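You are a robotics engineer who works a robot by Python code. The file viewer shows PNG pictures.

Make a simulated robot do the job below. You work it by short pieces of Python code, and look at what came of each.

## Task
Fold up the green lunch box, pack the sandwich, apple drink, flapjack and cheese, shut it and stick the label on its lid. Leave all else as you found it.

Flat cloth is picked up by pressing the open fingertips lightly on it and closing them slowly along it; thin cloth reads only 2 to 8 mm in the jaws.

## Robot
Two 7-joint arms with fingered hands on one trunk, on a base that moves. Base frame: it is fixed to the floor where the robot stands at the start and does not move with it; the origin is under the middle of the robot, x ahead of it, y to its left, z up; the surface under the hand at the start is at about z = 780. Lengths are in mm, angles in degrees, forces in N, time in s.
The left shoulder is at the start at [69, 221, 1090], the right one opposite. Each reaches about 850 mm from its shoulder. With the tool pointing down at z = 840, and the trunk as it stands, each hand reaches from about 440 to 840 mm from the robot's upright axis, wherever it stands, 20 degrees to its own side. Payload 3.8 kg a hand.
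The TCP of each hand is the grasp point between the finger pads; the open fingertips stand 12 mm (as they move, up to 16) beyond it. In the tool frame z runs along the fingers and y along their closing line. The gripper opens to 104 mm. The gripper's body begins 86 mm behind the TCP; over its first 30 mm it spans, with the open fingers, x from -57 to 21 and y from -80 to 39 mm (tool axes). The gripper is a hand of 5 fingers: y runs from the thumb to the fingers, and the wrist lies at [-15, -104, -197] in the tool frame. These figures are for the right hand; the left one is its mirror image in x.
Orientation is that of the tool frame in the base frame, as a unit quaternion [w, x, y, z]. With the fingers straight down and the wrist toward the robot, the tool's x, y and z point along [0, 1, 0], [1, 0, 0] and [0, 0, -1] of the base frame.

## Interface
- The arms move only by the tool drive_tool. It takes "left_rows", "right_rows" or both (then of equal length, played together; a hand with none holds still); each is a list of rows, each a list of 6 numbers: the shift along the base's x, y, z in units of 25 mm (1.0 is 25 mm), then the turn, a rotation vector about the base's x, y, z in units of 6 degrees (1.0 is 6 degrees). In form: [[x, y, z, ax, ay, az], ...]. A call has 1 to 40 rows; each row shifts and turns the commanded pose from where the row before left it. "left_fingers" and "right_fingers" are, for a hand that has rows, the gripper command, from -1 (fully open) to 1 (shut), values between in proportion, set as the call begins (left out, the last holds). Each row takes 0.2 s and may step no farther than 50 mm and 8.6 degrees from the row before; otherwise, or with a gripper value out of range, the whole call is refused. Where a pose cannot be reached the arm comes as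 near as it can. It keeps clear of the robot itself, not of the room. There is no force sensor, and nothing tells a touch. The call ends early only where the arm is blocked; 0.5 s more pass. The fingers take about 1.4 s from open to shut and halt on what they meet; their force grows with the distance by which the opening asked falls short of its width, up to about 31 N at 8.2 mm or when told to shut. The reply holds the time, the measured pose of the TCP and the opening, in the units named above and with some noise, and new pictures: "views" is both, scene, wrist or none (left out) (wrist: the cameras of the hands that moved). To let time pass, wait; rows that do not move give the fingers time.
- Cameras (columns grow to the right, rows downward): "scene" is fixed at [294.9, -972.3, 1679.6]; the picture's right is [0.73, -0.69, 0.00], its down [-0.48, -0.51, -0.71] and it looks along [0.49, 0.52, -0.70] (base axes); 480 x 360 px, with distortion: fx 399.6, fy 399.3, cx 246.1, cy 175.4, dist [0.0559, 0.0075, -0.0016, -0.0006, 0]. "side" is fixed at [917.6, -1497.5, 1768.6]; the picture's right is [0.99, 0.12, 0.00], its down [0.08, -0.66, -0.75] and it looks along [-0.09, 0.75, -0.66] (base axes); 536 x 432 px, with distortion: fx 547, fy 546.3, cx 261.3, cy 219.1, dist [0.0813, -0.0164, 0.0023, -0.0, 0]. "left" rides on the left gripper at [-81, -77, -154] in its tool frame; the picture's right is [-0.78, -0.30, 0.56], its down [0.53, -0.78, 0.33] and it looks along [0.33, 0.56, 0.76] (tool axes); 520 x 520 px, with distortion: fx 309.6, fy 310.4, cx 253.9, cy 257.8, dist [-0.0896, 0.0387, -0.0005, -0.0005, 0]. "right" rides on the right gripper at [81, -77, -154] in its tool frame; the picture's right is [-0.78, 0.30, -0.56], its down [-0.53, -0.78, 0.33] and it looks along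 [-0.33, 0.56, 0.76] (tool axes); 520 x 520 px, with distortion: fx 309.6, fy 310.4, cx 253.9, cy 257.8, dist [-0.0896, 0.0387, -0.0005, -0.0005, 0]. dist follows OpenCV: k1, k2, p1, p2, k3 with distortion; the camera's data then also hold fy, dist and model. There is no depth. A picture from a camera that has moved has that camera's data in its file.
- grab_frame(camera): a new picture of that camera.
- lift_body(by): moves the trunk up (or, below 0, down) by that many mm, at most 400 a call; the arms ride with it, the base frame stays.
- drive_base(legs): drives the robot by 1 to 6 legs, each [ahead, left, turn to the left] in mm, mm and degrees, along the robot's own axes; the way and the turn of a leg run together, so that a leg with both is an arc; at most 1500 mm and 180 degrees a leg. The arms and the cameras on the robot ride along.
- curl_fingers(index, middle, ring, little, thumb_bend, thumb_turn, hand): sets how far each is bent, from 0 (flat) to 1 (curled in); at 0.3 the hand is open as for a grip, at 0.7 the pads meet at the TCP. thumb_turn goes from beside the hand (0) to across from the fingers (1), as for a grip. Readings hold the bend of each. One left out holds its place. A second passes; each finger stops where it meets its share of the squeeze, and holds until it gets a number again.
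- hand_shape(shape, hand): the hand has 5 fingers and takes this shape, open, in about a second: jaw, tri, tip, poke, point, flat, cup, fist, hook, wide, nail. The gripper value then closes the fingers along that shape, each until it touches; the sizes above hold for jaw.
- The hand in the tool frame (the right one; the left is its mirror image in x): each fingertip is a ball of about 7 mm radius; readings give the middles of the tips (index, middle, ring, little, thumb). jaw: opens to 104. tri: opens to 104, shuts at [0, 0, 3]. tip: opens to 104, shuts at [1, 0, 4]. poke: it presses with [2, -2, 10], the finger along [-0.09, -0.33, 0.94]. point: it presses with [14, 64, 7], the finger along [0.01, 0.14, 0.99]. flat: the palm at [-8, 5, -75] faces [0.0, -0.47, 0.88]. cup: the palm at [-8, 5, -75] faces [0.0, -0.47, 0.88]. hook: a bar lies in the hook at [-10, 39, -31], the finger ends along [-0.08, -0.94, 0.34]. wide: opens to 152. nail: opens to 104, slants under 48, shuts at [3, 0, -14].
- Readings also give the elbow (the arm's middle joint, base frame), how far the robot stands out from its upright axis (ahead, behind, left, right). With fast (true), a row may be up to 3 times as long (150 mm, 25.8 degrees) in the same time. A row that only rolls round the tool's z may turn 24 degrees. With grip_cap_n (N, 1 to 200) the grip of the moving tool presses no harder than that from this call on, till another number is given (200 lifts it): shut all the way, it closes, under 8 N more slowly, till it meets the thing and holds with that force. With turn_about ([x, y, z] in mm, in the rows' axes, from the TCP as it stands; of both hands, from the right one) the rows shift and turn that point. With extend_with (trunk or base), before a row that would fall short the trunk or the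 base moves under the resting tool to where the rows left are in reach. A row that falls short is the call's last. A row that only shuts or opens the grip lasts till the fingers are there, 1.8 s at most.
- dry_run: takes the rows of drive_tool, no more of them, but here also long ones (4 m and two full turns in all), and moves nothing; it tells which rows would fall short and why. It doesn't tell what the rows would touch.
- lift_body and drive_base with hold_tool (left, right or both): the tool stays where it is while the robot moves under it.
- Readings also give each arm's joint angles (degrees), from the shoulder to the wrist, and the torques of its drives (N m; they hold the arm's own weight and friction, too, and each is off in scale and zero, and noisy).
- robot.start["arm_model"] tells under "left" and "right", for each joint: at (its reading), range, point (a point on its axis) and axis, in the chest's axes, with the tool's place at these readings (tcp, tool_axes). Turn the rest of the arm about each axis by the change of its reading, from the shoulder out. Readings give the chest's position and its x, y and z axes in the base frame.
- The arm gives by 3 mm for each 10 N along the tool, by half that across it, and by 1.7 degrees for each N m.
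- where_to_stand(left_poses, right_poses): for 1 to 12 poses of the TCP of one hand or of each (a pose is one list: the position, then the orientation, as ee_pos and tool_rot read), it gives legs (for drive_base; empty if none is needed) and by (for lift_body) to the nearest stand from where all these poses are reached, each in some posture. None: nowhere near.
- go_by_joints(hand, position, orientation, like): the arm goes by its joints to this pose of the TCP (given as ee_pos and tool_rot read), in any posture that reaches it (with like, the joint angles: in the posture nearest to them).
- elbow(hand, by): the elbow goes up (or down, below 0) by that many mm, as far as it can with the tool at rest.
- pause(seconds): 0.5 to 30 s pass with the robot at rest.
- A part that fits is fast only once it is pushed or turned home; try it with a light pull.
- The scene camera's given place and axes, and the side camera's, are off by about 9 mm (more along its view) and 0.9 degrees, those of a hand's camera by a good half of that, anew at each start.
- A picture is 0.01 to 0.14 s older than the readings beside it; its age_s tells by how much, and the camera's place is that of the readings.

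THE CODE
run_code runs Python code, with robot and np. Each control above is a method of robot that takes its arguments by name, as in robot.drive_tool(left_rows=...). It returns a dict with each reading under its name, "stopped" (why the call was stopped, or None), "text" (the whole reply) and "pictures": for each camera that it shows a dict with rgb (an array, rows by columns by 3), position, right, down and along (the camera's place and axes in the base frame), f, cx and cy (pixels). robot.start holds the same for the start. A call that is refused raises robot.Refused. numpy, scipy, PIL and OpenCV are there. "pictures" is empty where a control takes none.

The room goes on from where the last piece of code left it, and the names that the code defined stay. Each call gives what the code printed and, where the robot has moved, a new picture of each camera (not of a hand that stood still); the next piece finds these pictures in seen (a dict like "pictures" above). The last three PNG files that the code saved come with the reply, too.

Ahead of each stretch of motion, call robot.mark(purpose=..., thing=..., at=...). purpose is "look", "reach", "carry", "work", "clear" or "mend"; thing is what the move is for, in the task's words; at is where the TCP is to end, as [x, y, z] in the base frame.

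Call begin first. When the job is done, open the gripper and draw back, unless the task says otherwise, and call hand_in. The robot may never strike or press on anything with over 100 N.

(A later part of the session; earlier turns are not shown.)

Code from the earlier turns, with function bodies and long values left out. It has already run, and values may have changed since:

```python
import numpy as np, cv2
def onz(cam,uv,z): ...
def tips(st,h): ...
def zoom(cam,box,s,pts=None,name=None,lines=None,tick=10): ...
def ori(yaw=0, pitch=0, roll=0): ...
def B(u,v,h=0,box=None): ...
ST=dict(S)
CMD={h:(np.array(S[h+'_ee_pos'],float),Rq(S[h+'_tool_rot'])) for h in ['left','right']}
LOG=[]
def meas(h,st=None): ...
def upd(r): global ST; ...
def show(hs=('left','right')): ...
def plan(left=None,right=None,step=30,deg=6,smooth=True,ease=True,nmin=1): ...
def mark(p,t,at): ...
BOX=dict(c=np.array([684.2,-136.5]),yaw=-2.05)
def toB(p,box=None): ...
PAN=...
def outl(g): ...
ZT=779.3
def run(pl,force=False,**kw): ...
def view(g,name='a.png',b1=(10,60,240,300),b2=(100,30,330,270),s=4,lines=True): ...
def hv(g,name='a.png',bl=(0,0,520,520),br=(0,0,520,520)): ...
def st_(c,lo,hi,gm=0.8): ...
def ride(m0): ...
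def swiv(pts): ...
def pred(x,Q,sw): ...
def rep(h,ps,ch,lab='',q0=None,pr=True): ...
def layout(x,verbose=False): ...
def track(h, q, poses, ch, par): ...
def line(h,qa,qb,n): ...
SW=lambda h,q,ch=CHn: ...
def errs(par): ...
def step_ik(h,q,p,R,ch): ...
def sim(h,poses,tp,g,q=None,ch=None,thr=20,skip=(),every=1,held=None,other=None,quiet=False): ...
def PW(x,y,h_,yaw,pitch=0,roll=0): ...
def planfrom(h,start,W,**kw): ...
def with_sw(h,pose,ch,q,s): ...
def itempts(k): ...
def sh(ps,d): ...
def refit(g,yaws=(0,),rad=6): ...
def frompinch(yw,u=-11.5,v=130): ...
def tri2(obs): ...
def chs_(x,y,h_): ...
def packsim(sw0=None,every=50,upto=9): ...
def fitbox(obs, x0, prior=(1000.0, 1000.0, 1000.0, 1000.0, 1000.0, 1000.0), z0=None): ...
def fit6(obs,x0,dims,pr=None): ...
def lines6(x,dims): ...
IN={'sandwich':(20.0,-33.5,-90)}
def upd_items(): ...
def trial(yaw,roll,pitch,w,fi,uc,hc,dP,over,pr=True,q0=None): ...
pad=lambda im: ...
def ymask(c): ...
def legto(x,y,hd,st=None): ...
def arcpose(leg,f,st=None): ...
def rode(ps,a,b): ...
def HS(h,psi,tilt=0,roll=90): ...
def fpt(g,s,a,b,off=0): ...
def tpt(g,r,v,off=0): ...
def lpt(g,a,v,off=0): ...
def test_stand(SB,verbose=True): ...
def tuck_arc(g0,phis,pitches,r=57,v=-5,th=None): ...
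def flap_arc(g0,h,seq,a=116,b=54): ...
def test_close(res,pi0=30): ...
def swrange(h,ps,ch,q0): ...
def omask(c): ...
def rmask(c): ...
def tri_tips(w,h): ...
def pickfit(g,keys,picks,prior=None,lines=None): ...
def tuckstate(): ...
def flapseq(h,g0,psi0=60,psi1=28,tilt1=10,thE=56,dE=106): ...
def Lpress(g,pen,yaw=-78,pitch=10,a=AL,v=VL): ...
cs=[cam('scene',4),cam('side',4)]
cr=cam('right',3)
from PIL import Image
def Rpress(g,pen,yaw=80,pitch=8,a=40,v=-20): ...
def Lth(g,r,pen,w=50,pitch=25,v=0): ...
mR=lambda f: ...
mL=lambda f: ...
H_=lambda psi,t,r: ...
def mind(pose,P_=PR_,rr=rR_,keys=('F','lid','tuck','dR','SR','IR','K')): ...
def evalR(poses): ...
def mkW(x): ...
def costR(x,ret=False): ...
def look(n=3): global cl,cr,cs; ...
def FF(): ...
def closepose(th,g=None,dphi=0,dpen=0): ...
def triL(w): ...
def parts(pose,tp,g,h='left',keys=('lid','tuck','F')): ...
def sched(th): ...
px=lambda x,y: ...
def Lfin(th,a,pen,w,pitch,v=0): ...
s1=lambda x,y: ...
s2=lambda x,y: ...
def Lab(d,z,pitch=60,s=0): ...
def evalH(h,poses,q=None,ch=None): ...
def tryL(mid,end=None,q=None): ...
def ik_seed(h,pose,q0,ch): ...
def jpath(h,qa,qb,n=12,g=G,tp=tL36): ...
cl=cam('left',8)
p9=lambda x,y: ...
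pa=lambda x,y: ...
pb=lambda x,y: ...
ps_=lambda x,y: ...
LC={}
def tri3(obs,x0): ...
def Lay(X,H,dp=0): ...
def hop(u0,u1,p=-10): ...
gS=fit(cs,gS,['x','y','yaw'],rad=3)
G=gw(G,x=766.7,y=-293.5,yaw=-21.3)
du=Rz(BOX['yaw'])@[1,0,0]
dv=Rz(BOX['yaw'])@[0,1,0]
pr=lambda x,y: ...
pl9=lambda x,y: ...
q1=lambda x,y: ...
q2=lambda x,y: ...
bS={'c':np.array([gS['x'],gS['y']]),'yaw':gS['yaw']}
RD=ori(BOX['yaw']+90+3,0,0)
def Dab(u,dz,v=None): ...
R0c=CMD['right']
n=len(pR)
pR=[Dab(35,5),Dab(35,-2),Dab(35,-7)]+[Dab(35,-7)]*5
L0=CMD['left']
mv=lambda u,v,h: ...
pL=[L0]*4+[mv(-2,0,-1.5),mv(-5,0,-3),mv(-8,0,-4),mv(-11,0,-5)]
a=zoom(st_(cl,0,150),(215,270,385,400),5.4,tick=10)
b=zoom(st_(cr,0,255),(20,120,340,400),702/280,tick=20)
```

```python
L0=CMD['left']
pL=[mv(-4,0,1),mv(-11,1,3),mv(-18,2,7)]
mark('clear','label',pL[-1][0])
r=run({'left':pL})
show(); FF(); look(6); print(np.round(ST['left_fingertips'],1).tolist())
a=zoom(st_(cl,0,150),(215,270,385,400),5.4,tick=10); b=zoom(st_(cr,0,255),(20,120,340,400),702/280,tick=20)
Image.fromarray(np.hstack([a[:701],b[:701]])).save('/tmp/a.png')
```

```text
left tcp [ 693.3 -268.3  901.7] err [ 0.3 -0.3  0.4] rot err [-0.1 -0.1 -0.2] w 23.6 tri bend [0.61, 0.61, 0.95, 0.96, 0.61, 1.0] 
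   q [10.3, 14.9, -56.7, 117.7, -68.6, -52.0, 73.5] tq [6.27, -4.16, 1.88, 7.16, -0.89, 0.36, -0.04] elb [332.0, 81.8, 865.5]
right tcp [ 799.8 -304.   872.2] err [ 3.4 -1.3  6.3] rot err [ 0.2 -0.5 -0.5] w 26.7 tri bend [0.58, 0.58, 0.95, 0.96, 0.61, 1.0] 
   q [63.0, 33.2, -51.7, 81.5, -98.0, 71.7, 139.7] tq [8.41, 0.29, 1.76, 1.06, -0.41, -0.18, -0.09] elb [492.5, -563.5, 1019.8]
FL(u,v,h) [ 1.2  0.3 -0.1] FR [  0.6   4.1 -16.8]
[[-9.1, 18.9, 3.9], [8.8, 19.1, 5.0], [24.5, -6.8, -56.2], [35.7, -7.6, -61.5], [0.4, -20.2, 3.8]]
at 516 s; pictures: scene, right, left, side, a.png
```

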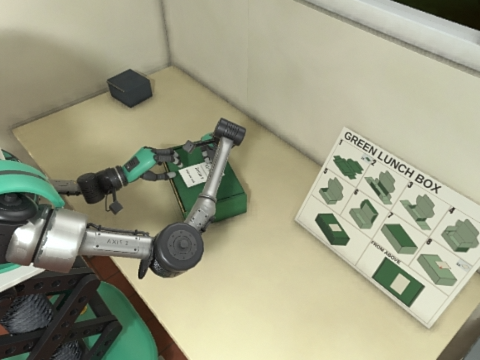

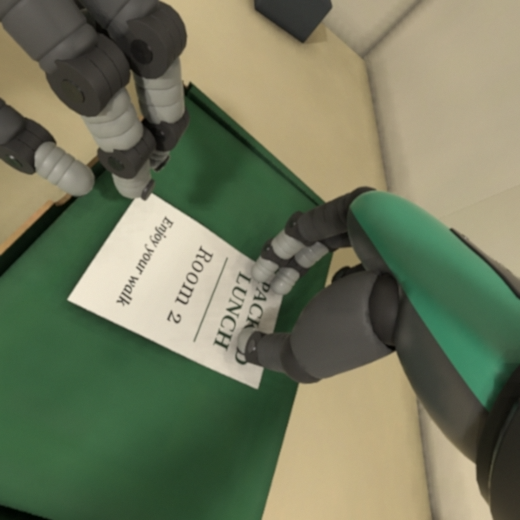

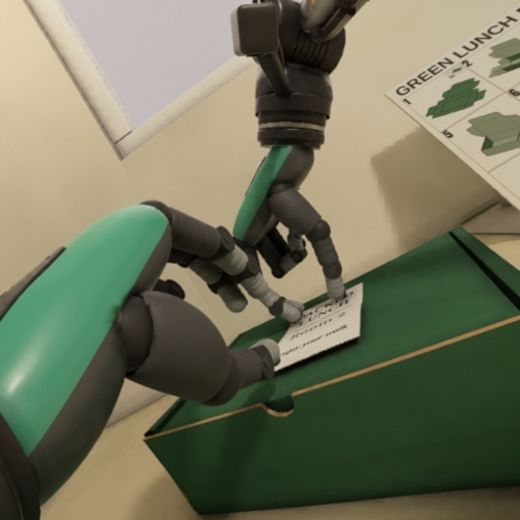

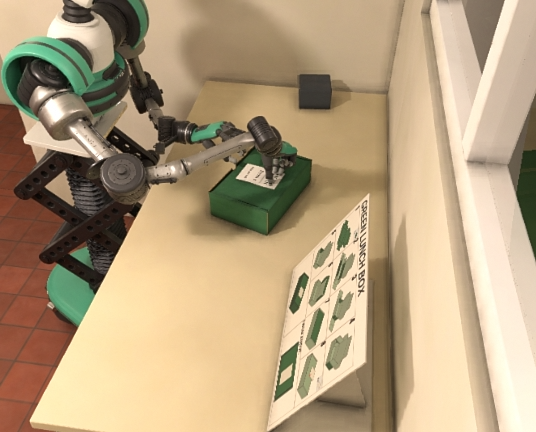

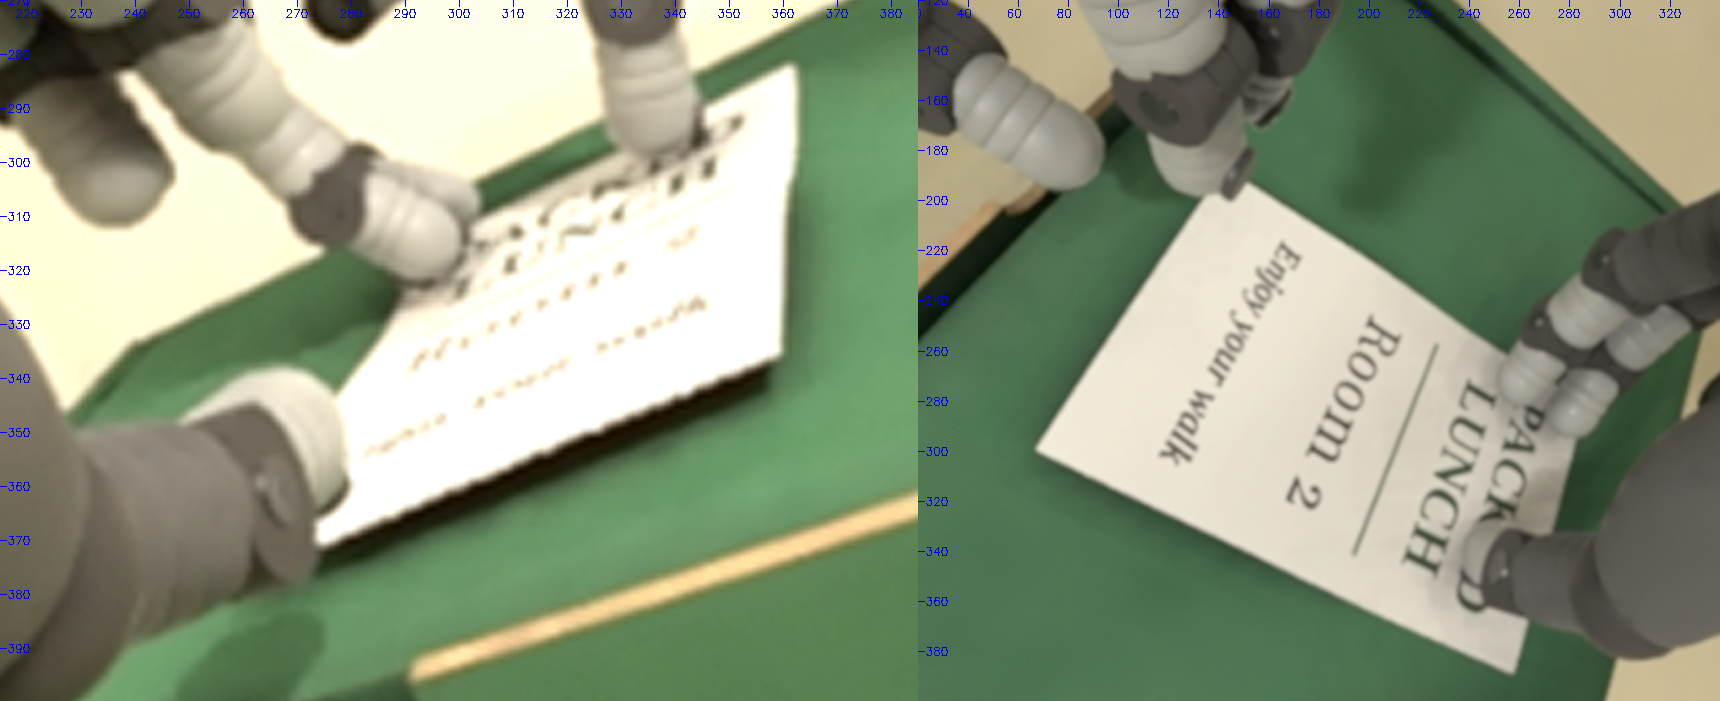

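```python
def Dab(u,dz,v=None): return (B(u-4,(2+(u-45)*0.06 if v is None else v)+1,93.8-(40-u)*0.035+dz),RD)
def hop(u0,u1,p=-7): return [Dab(u0,6),Dab(u0+0.3*(u1-u0),12),Dab(u0+0.9*(u1-u0),10),Dab(u1,1),Dab(u1,p),Dab(u1,p),Dab(u1,p)]
pR=hop(35,9)+hop(9,-18)+hop(-18,-45)
Lr=(B(-142,15,152),CMD['left'][1]); pL=plan(left=[sh(CMD['left'],-du*25+[0,0,16]),Lr],step=14)['left']; print(len(pL)); pL=pL+[pL[-1]]*(len(pR)-len(pL))
tLs=[tri_tips(min(104,24+15*(i+1)),'left') for i in range(len(pL))]
q=sim('left',pL[:8],tLs[:8],G,thr=15,every=4,skip=tuple(IN))
q=sim('right',pR,tri_tips(30,'right'),G,thr=30,every=30,skip=tuple(PAN)+tuple(IN),other=('left',pL,tri_tips(104,'left')))
mark('work','label',pR[-1][0])
r=run({'left':pL,'right':pR},left_fingers=-1)
show(); FF(); look(6); print('right tips',np.round([toB(p) for p in tips(ST,'right')],1)[[0,1,4]].tolist())
hv(G,'/tmp/a.png')
```

```text
7
0 [688, -267, 905] m25(j4) d368 sw12 elb [327, 83, 866] 
4 [651, -243, 927] m15(j4) d322 sw10 elb [304, 108, 870] 
7 [640, -228, 931] m11(j4) d305 sw10 elb [295, 125, 875] 
0 [796, -303, 879] m31(j7) d507 sw58 elb [492, -562, 1024] 
20 [720, -278, 863] m20(j7) d436 sw61 elb [455, -593, 1008] 
left tcp [ 639.1 -228.5  930.8] err [-0.7 -0.6 -0.5] rot err [-0.1 -0.1 -0.2] w 103.1 tri bend [0.32, 0.3, 0.95, 0.96, 0.3, 0.97] 
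   q [2.9, 23.9, -58.2, 133.0, -69.7, -55.8, 70.0] tq [4.17, -1.85, 1.7, 7.25, -0.89, 0.44, 0.0] elb [294.7, 125.8, 876.1]
right tcp [ 723.9 -280.4  870. ] err [ 3.7 -2.5  6.9] rot err [ 0.4 -0.6 -0.3] w 30.6 tri bend [0.58, 0.58, 0.95, 0.96, 0.58, 1.0] 
   q [55.7, 41.5, -52.0, 102.7, -101.8, 68.7, 152.1] tq [6.87, 1.62, 1.52, 0.44, -0.56, 0.25, -0.09] elb [456.4, -593.3, 1011.6]
FL(u,v,h) [1.4 0.2 0. ] FR [  0.3   3.1 -17.8]
right tips [[-53.8, 18.5, 86.5], [-36.6, 19.6, 87.7], [-43.8, -25.9, 87.6]]
at 521 s; pictures: scene, right, left, side, a.png
```

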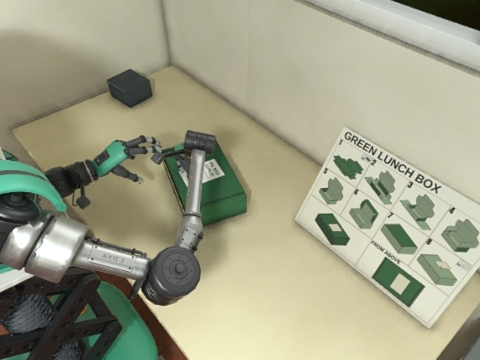

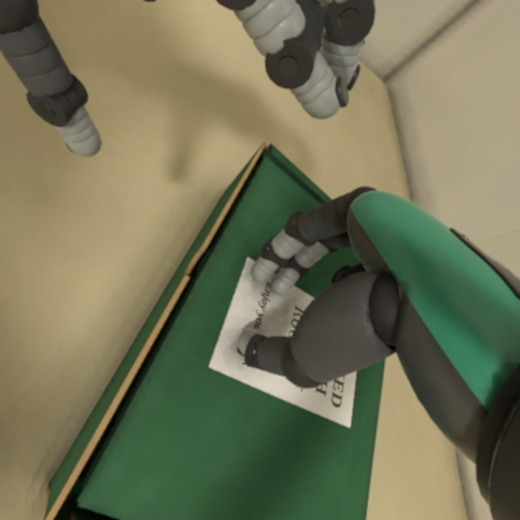

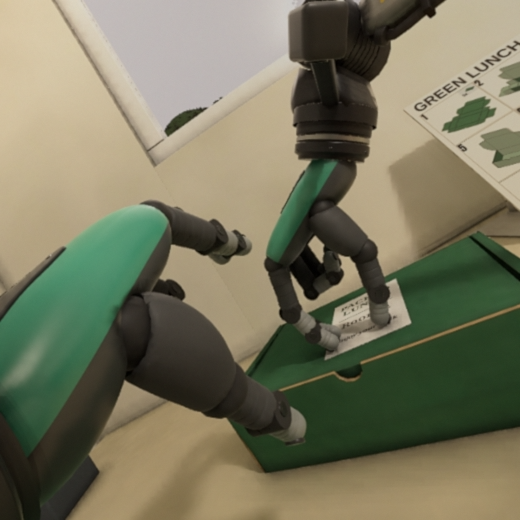

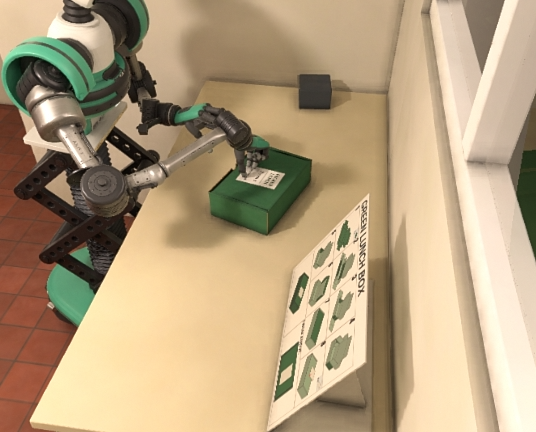

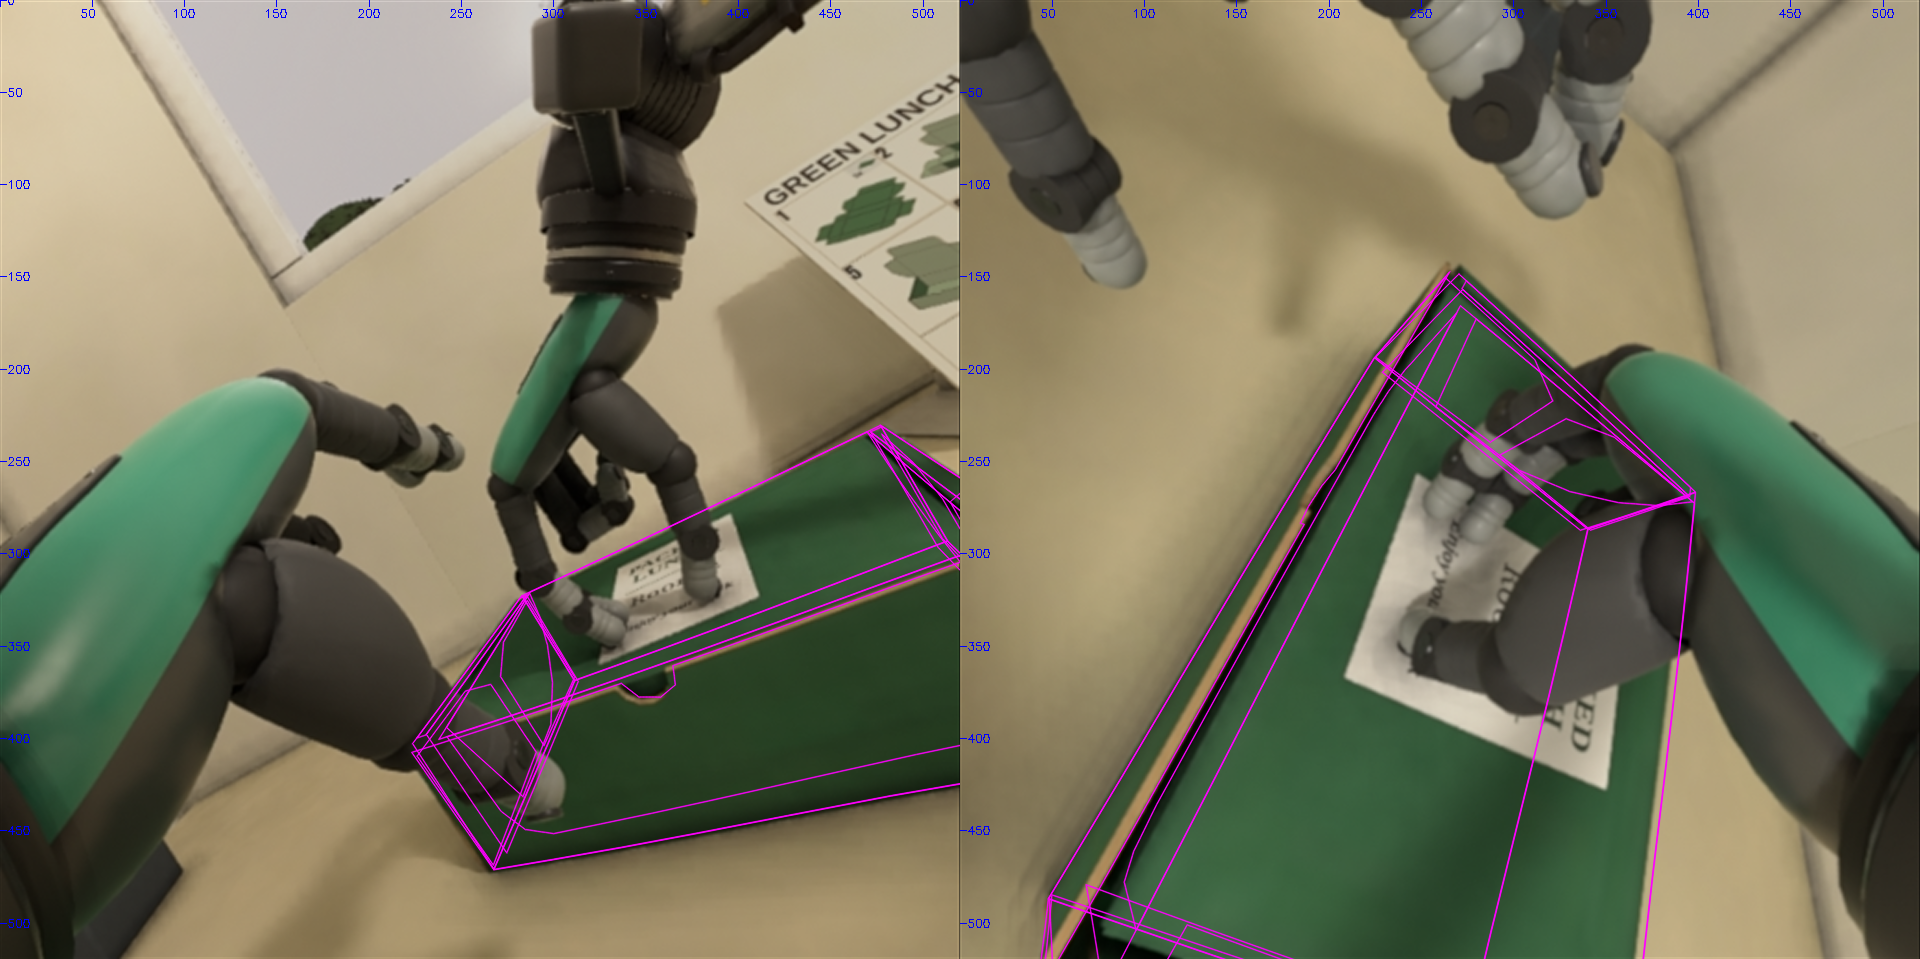

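```python
pR=[Dab(-45,6),Dab(-36,15),Dab(-12,19),Dab(16,19),Dab(36,14),Dab(41,7),Dab(41,0),Dab(41,-7),Dab(41,-7),Dab(41,-7)]
mark('work','label',pR[-1][0])
r=run({'right':pR})
FF(); print('right tips',np.round([toB(p) for p in tips(ST,'right')],1)[[0,1,4]].tolist()); look(3); Image.fromarray(zoom(st_(cr,0,255),(20,140,360,440),3,tick=20)).save('/tmp/a.png')
Rend=(B(-60,-215,215),ori(BOX['yaw']+62,18,0))
W=[Dab(41,14),(B(30,-35,150),RD),(B(-15,-130,200),ori(BOX['yaw']+78,8,0)),Rend]
p_=plan(right=W,step=28,deg=5); q=sim('right',p_['right'],tri_tips(104,'right'),G,thr=25,every=3,skip=tuple(IN),other=('left',CMD['left'],tri_tips(104,'left')))
```

```text
FL(u,v,h) [ 0.1  0.1 -0.3] FR [  0.9   2.  -14.4]
right tips [[31.9, 25.2, 88.5], [49.2, 26.3, 89.5], [41.2, -19.7, 90.5]]
0 [802, -304, 880] m32(j7) d512 sw58 elb [496, -559, 1026] lid/mid8:10
3 [773, -347, 939] m27(j7) d474 sw60 elb [469, -602, 1043] 
6 [717, -399, 975] m17(j7) d401 sw67 elb [388, -667, 1063] 
9 [661, -448, 991] m17(j4) d332 sw99 elb [271, -701, 1195] 
11 [633, -472, 994] m10(j4) d302 sw109 elb [220, -684, 1241]
at 523 s; pictures: scene, right, side, a.png
```

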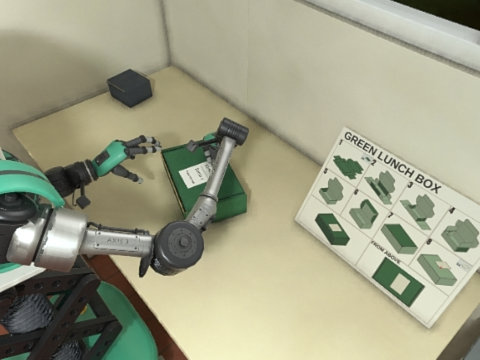

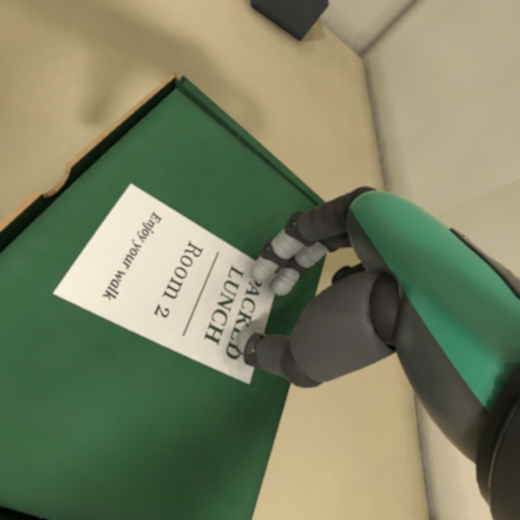

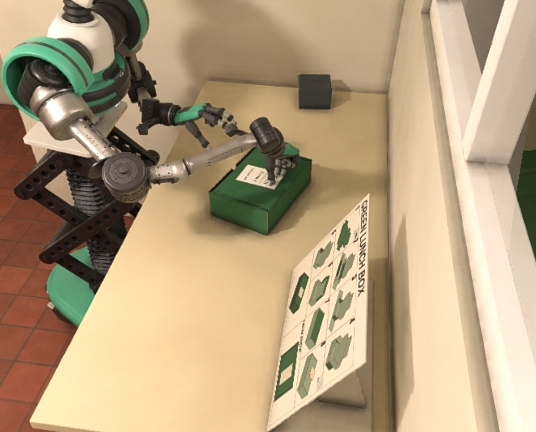

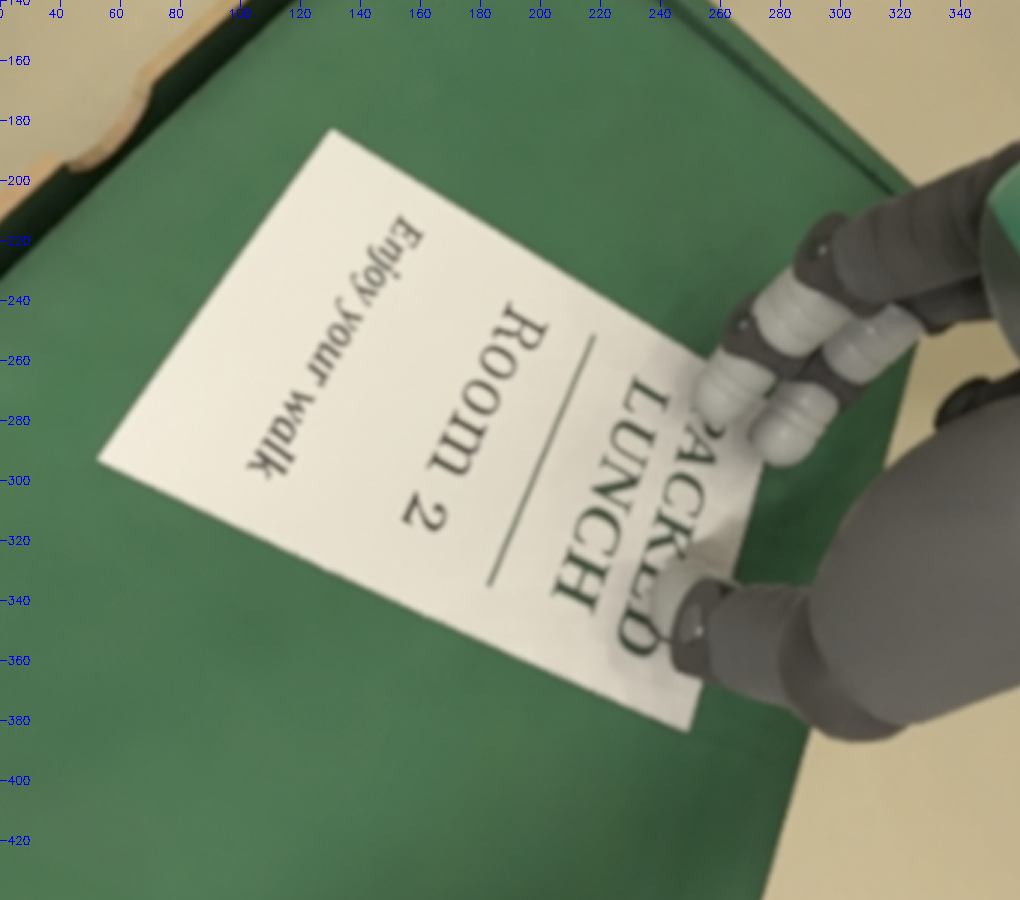

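```python
Rend=(B(10,-190,195),ori(BOX['yaw']+78,22,0))
mark('clear','label',Rend[0])
r=run({'right':[Dab(41,3),Dab(41,18)]})
W=[(B(35,-30,145),RD),(B(22,-110,182),ori(BOX['yaw']+86,10,0)),Rend]
p_=plan(right=W,step=28,deg=5); q=sim('right',p_['right'],tri_tips(104,'right'),G,thr=25,every=3,skip=tuple(IN),other=('left',CMD['left'],tri_tips(104,'left')))
r=run(p_,right_fingers=-1)
show(); FF(); look(6)
view(G,'/tmp/a.png',b1=(140,115,270,235),b2=(195,125,325,245),s=7,lines=False)
a=zoom(st_(cl,0,170),(200,190,520,490),3,tick=0); b=zoom(st_(cr,0,230),(0,0,400,400),900/400,tick=0)
Image.fromarray(np.hstack([a[:899],b[:899]])).save('/tmp/b.png')
```

```text
0 [799, -313, 902] m31(j7) d504 sw58 elb [495, -567, 1032] 
3 [767, -371, 948] m29(j7) d463 sw60 elb [448, -622, 1041] 
6 [727, -438, 970] m35(j7) d422 sw70 elb [357, -679, 1065] 
8 [707, -474, 974] m35(j4) d410 sw84 elb [305, -699, 1112] 
left tcp [ 640.6 -227.5  931.2] err [ 0.8  0.4 -0.1] rot err [-0.1 -0.1 -0.2] w 103.1 tri bend [0.32, 0.3, 0.95, 0.96, 0.3, 0.97] 
   q [2.9, 23.9, -58.2, 133.1, -69.6, -55.8, 69.9] tq [3.67, -2.48, 1.45, 7.07, -0.91, 0.33, -0.07] elb [294.7, 125.8, 876.1]
right tcp [ 710.1 -476.7  973.4] err [ 3.1 -2.5 -0.9] rot err [ 0.6 -0.6 -0.7] w 101.9 tri bend [0.31, 0.3, 0.95, 0.96, 0.3, 0.97] 
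   q [22.4, 81.4, -15.9, 108.4, -52.4, 48.3, 123.9] tq [9.69, 9.51, 8.49, 0.78, 0.57, -0.56, 0.08] elb [304.8, -699.9, 1108.4]
FL(u,v,h) [-0.1  0.7 -0.2] FR [-0.2  0.2 -0.6]
at 527 s; pictures: scene, right, side, a.png, b.png
```

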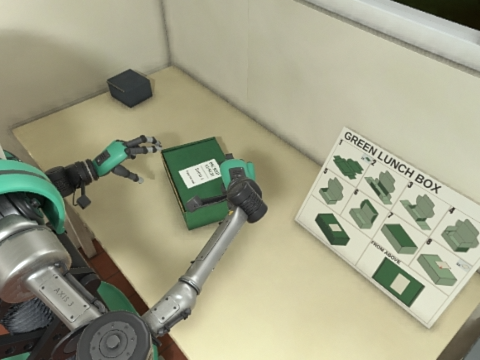

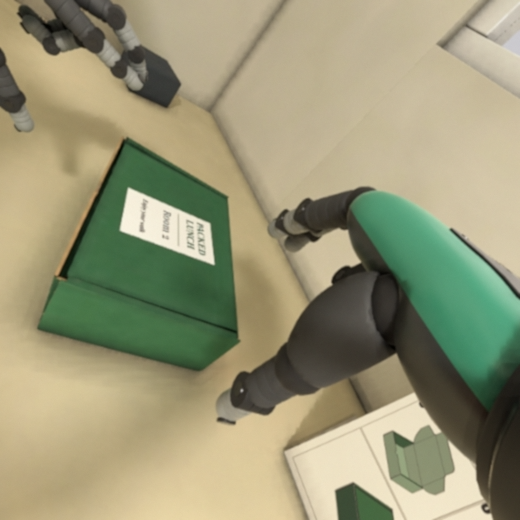

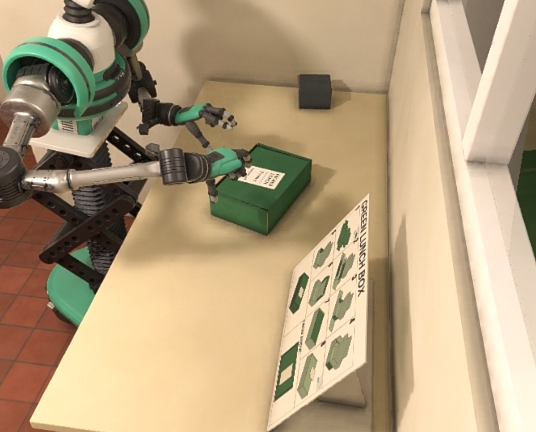

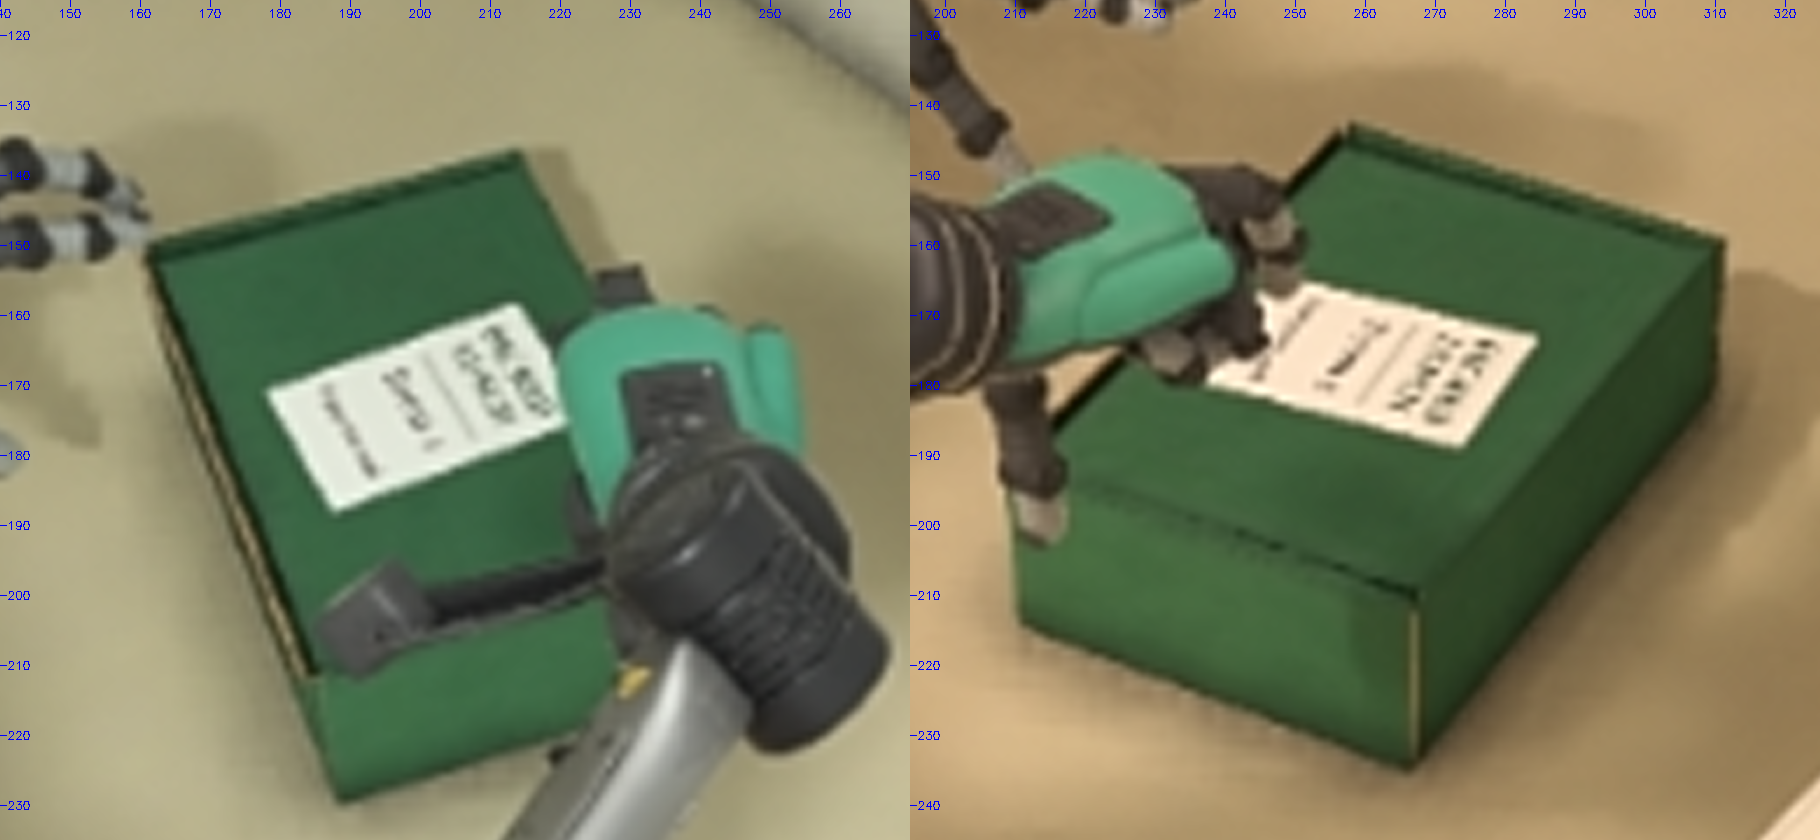

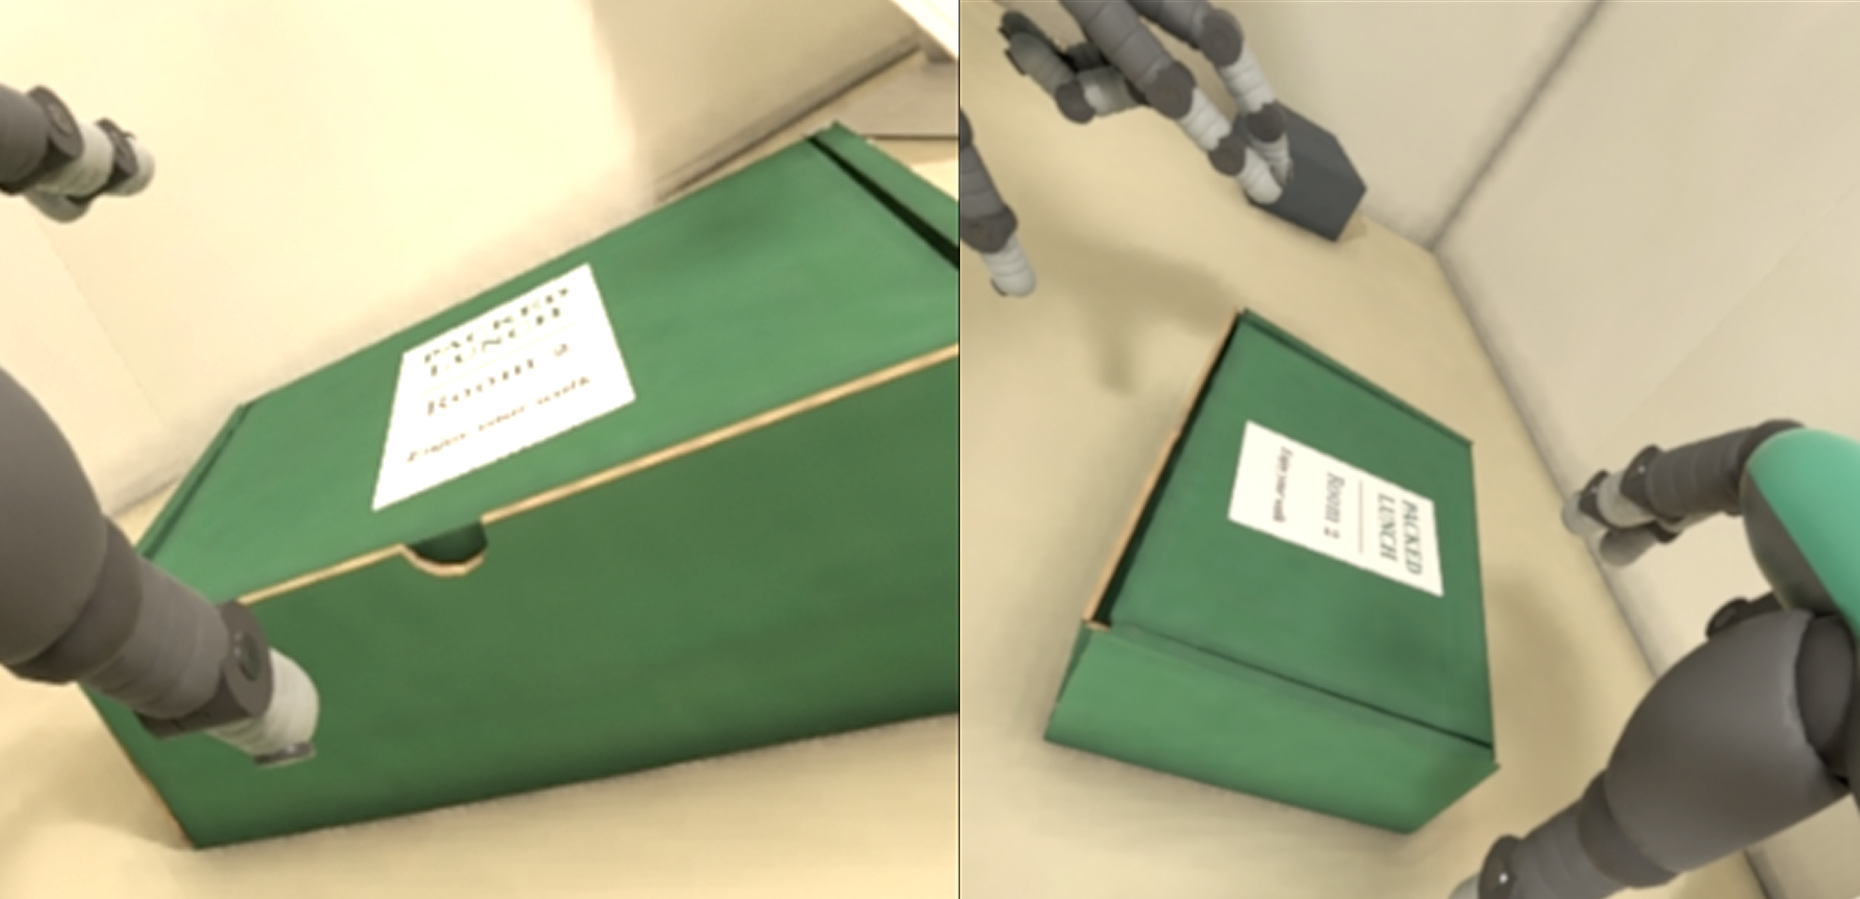

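```python
m0={h:meas(h) for h in ('left','right')}
mark('clear','lunch box',meas('left')[0]+[-150,8,0])
r=upd(robot.drive_base(legs=[[-150,0,0]])); print(r['text'].split('\n')[0]); ride(m0)
look(8)
print(ST['robot x, y, heading'],ST['left_ee_pos'],ST['right_ee_pos'],ST['left_width'],ST['right_width'])
up=lambda a,s:cv2.resize(np.asarray(a,np.uint8),None,fx=s,fy=s,interpolation=cv2.INTER_CUBIC)
s0=robot.start['pictures']
Image.fromarray(np.hstack([up(s0['scene']['rgb'],2),up(cs[0]['rgb'],2)])).save('/tmp/a.png')
view(G,'/tmp/b.png',b1=(140,115,270,235),b2=(195,125,325,245),s=7,lines=False)
Image.fromarray(np.hstack([up(st_(cl,0,190)['rgb'],1.8),up(st_(cr,0,230)['rgb'],1.8)])).save('/tmp/c.png')
```

```text
clock: 528.7
[92.3, -183.6, -2.6] [489.1, -220.0, 932.3] [560.1, -466.6, 974.7] 103.1 101.9
at 529 s; pictures: scene, right, left, side, a.png, b.png, c.png
```

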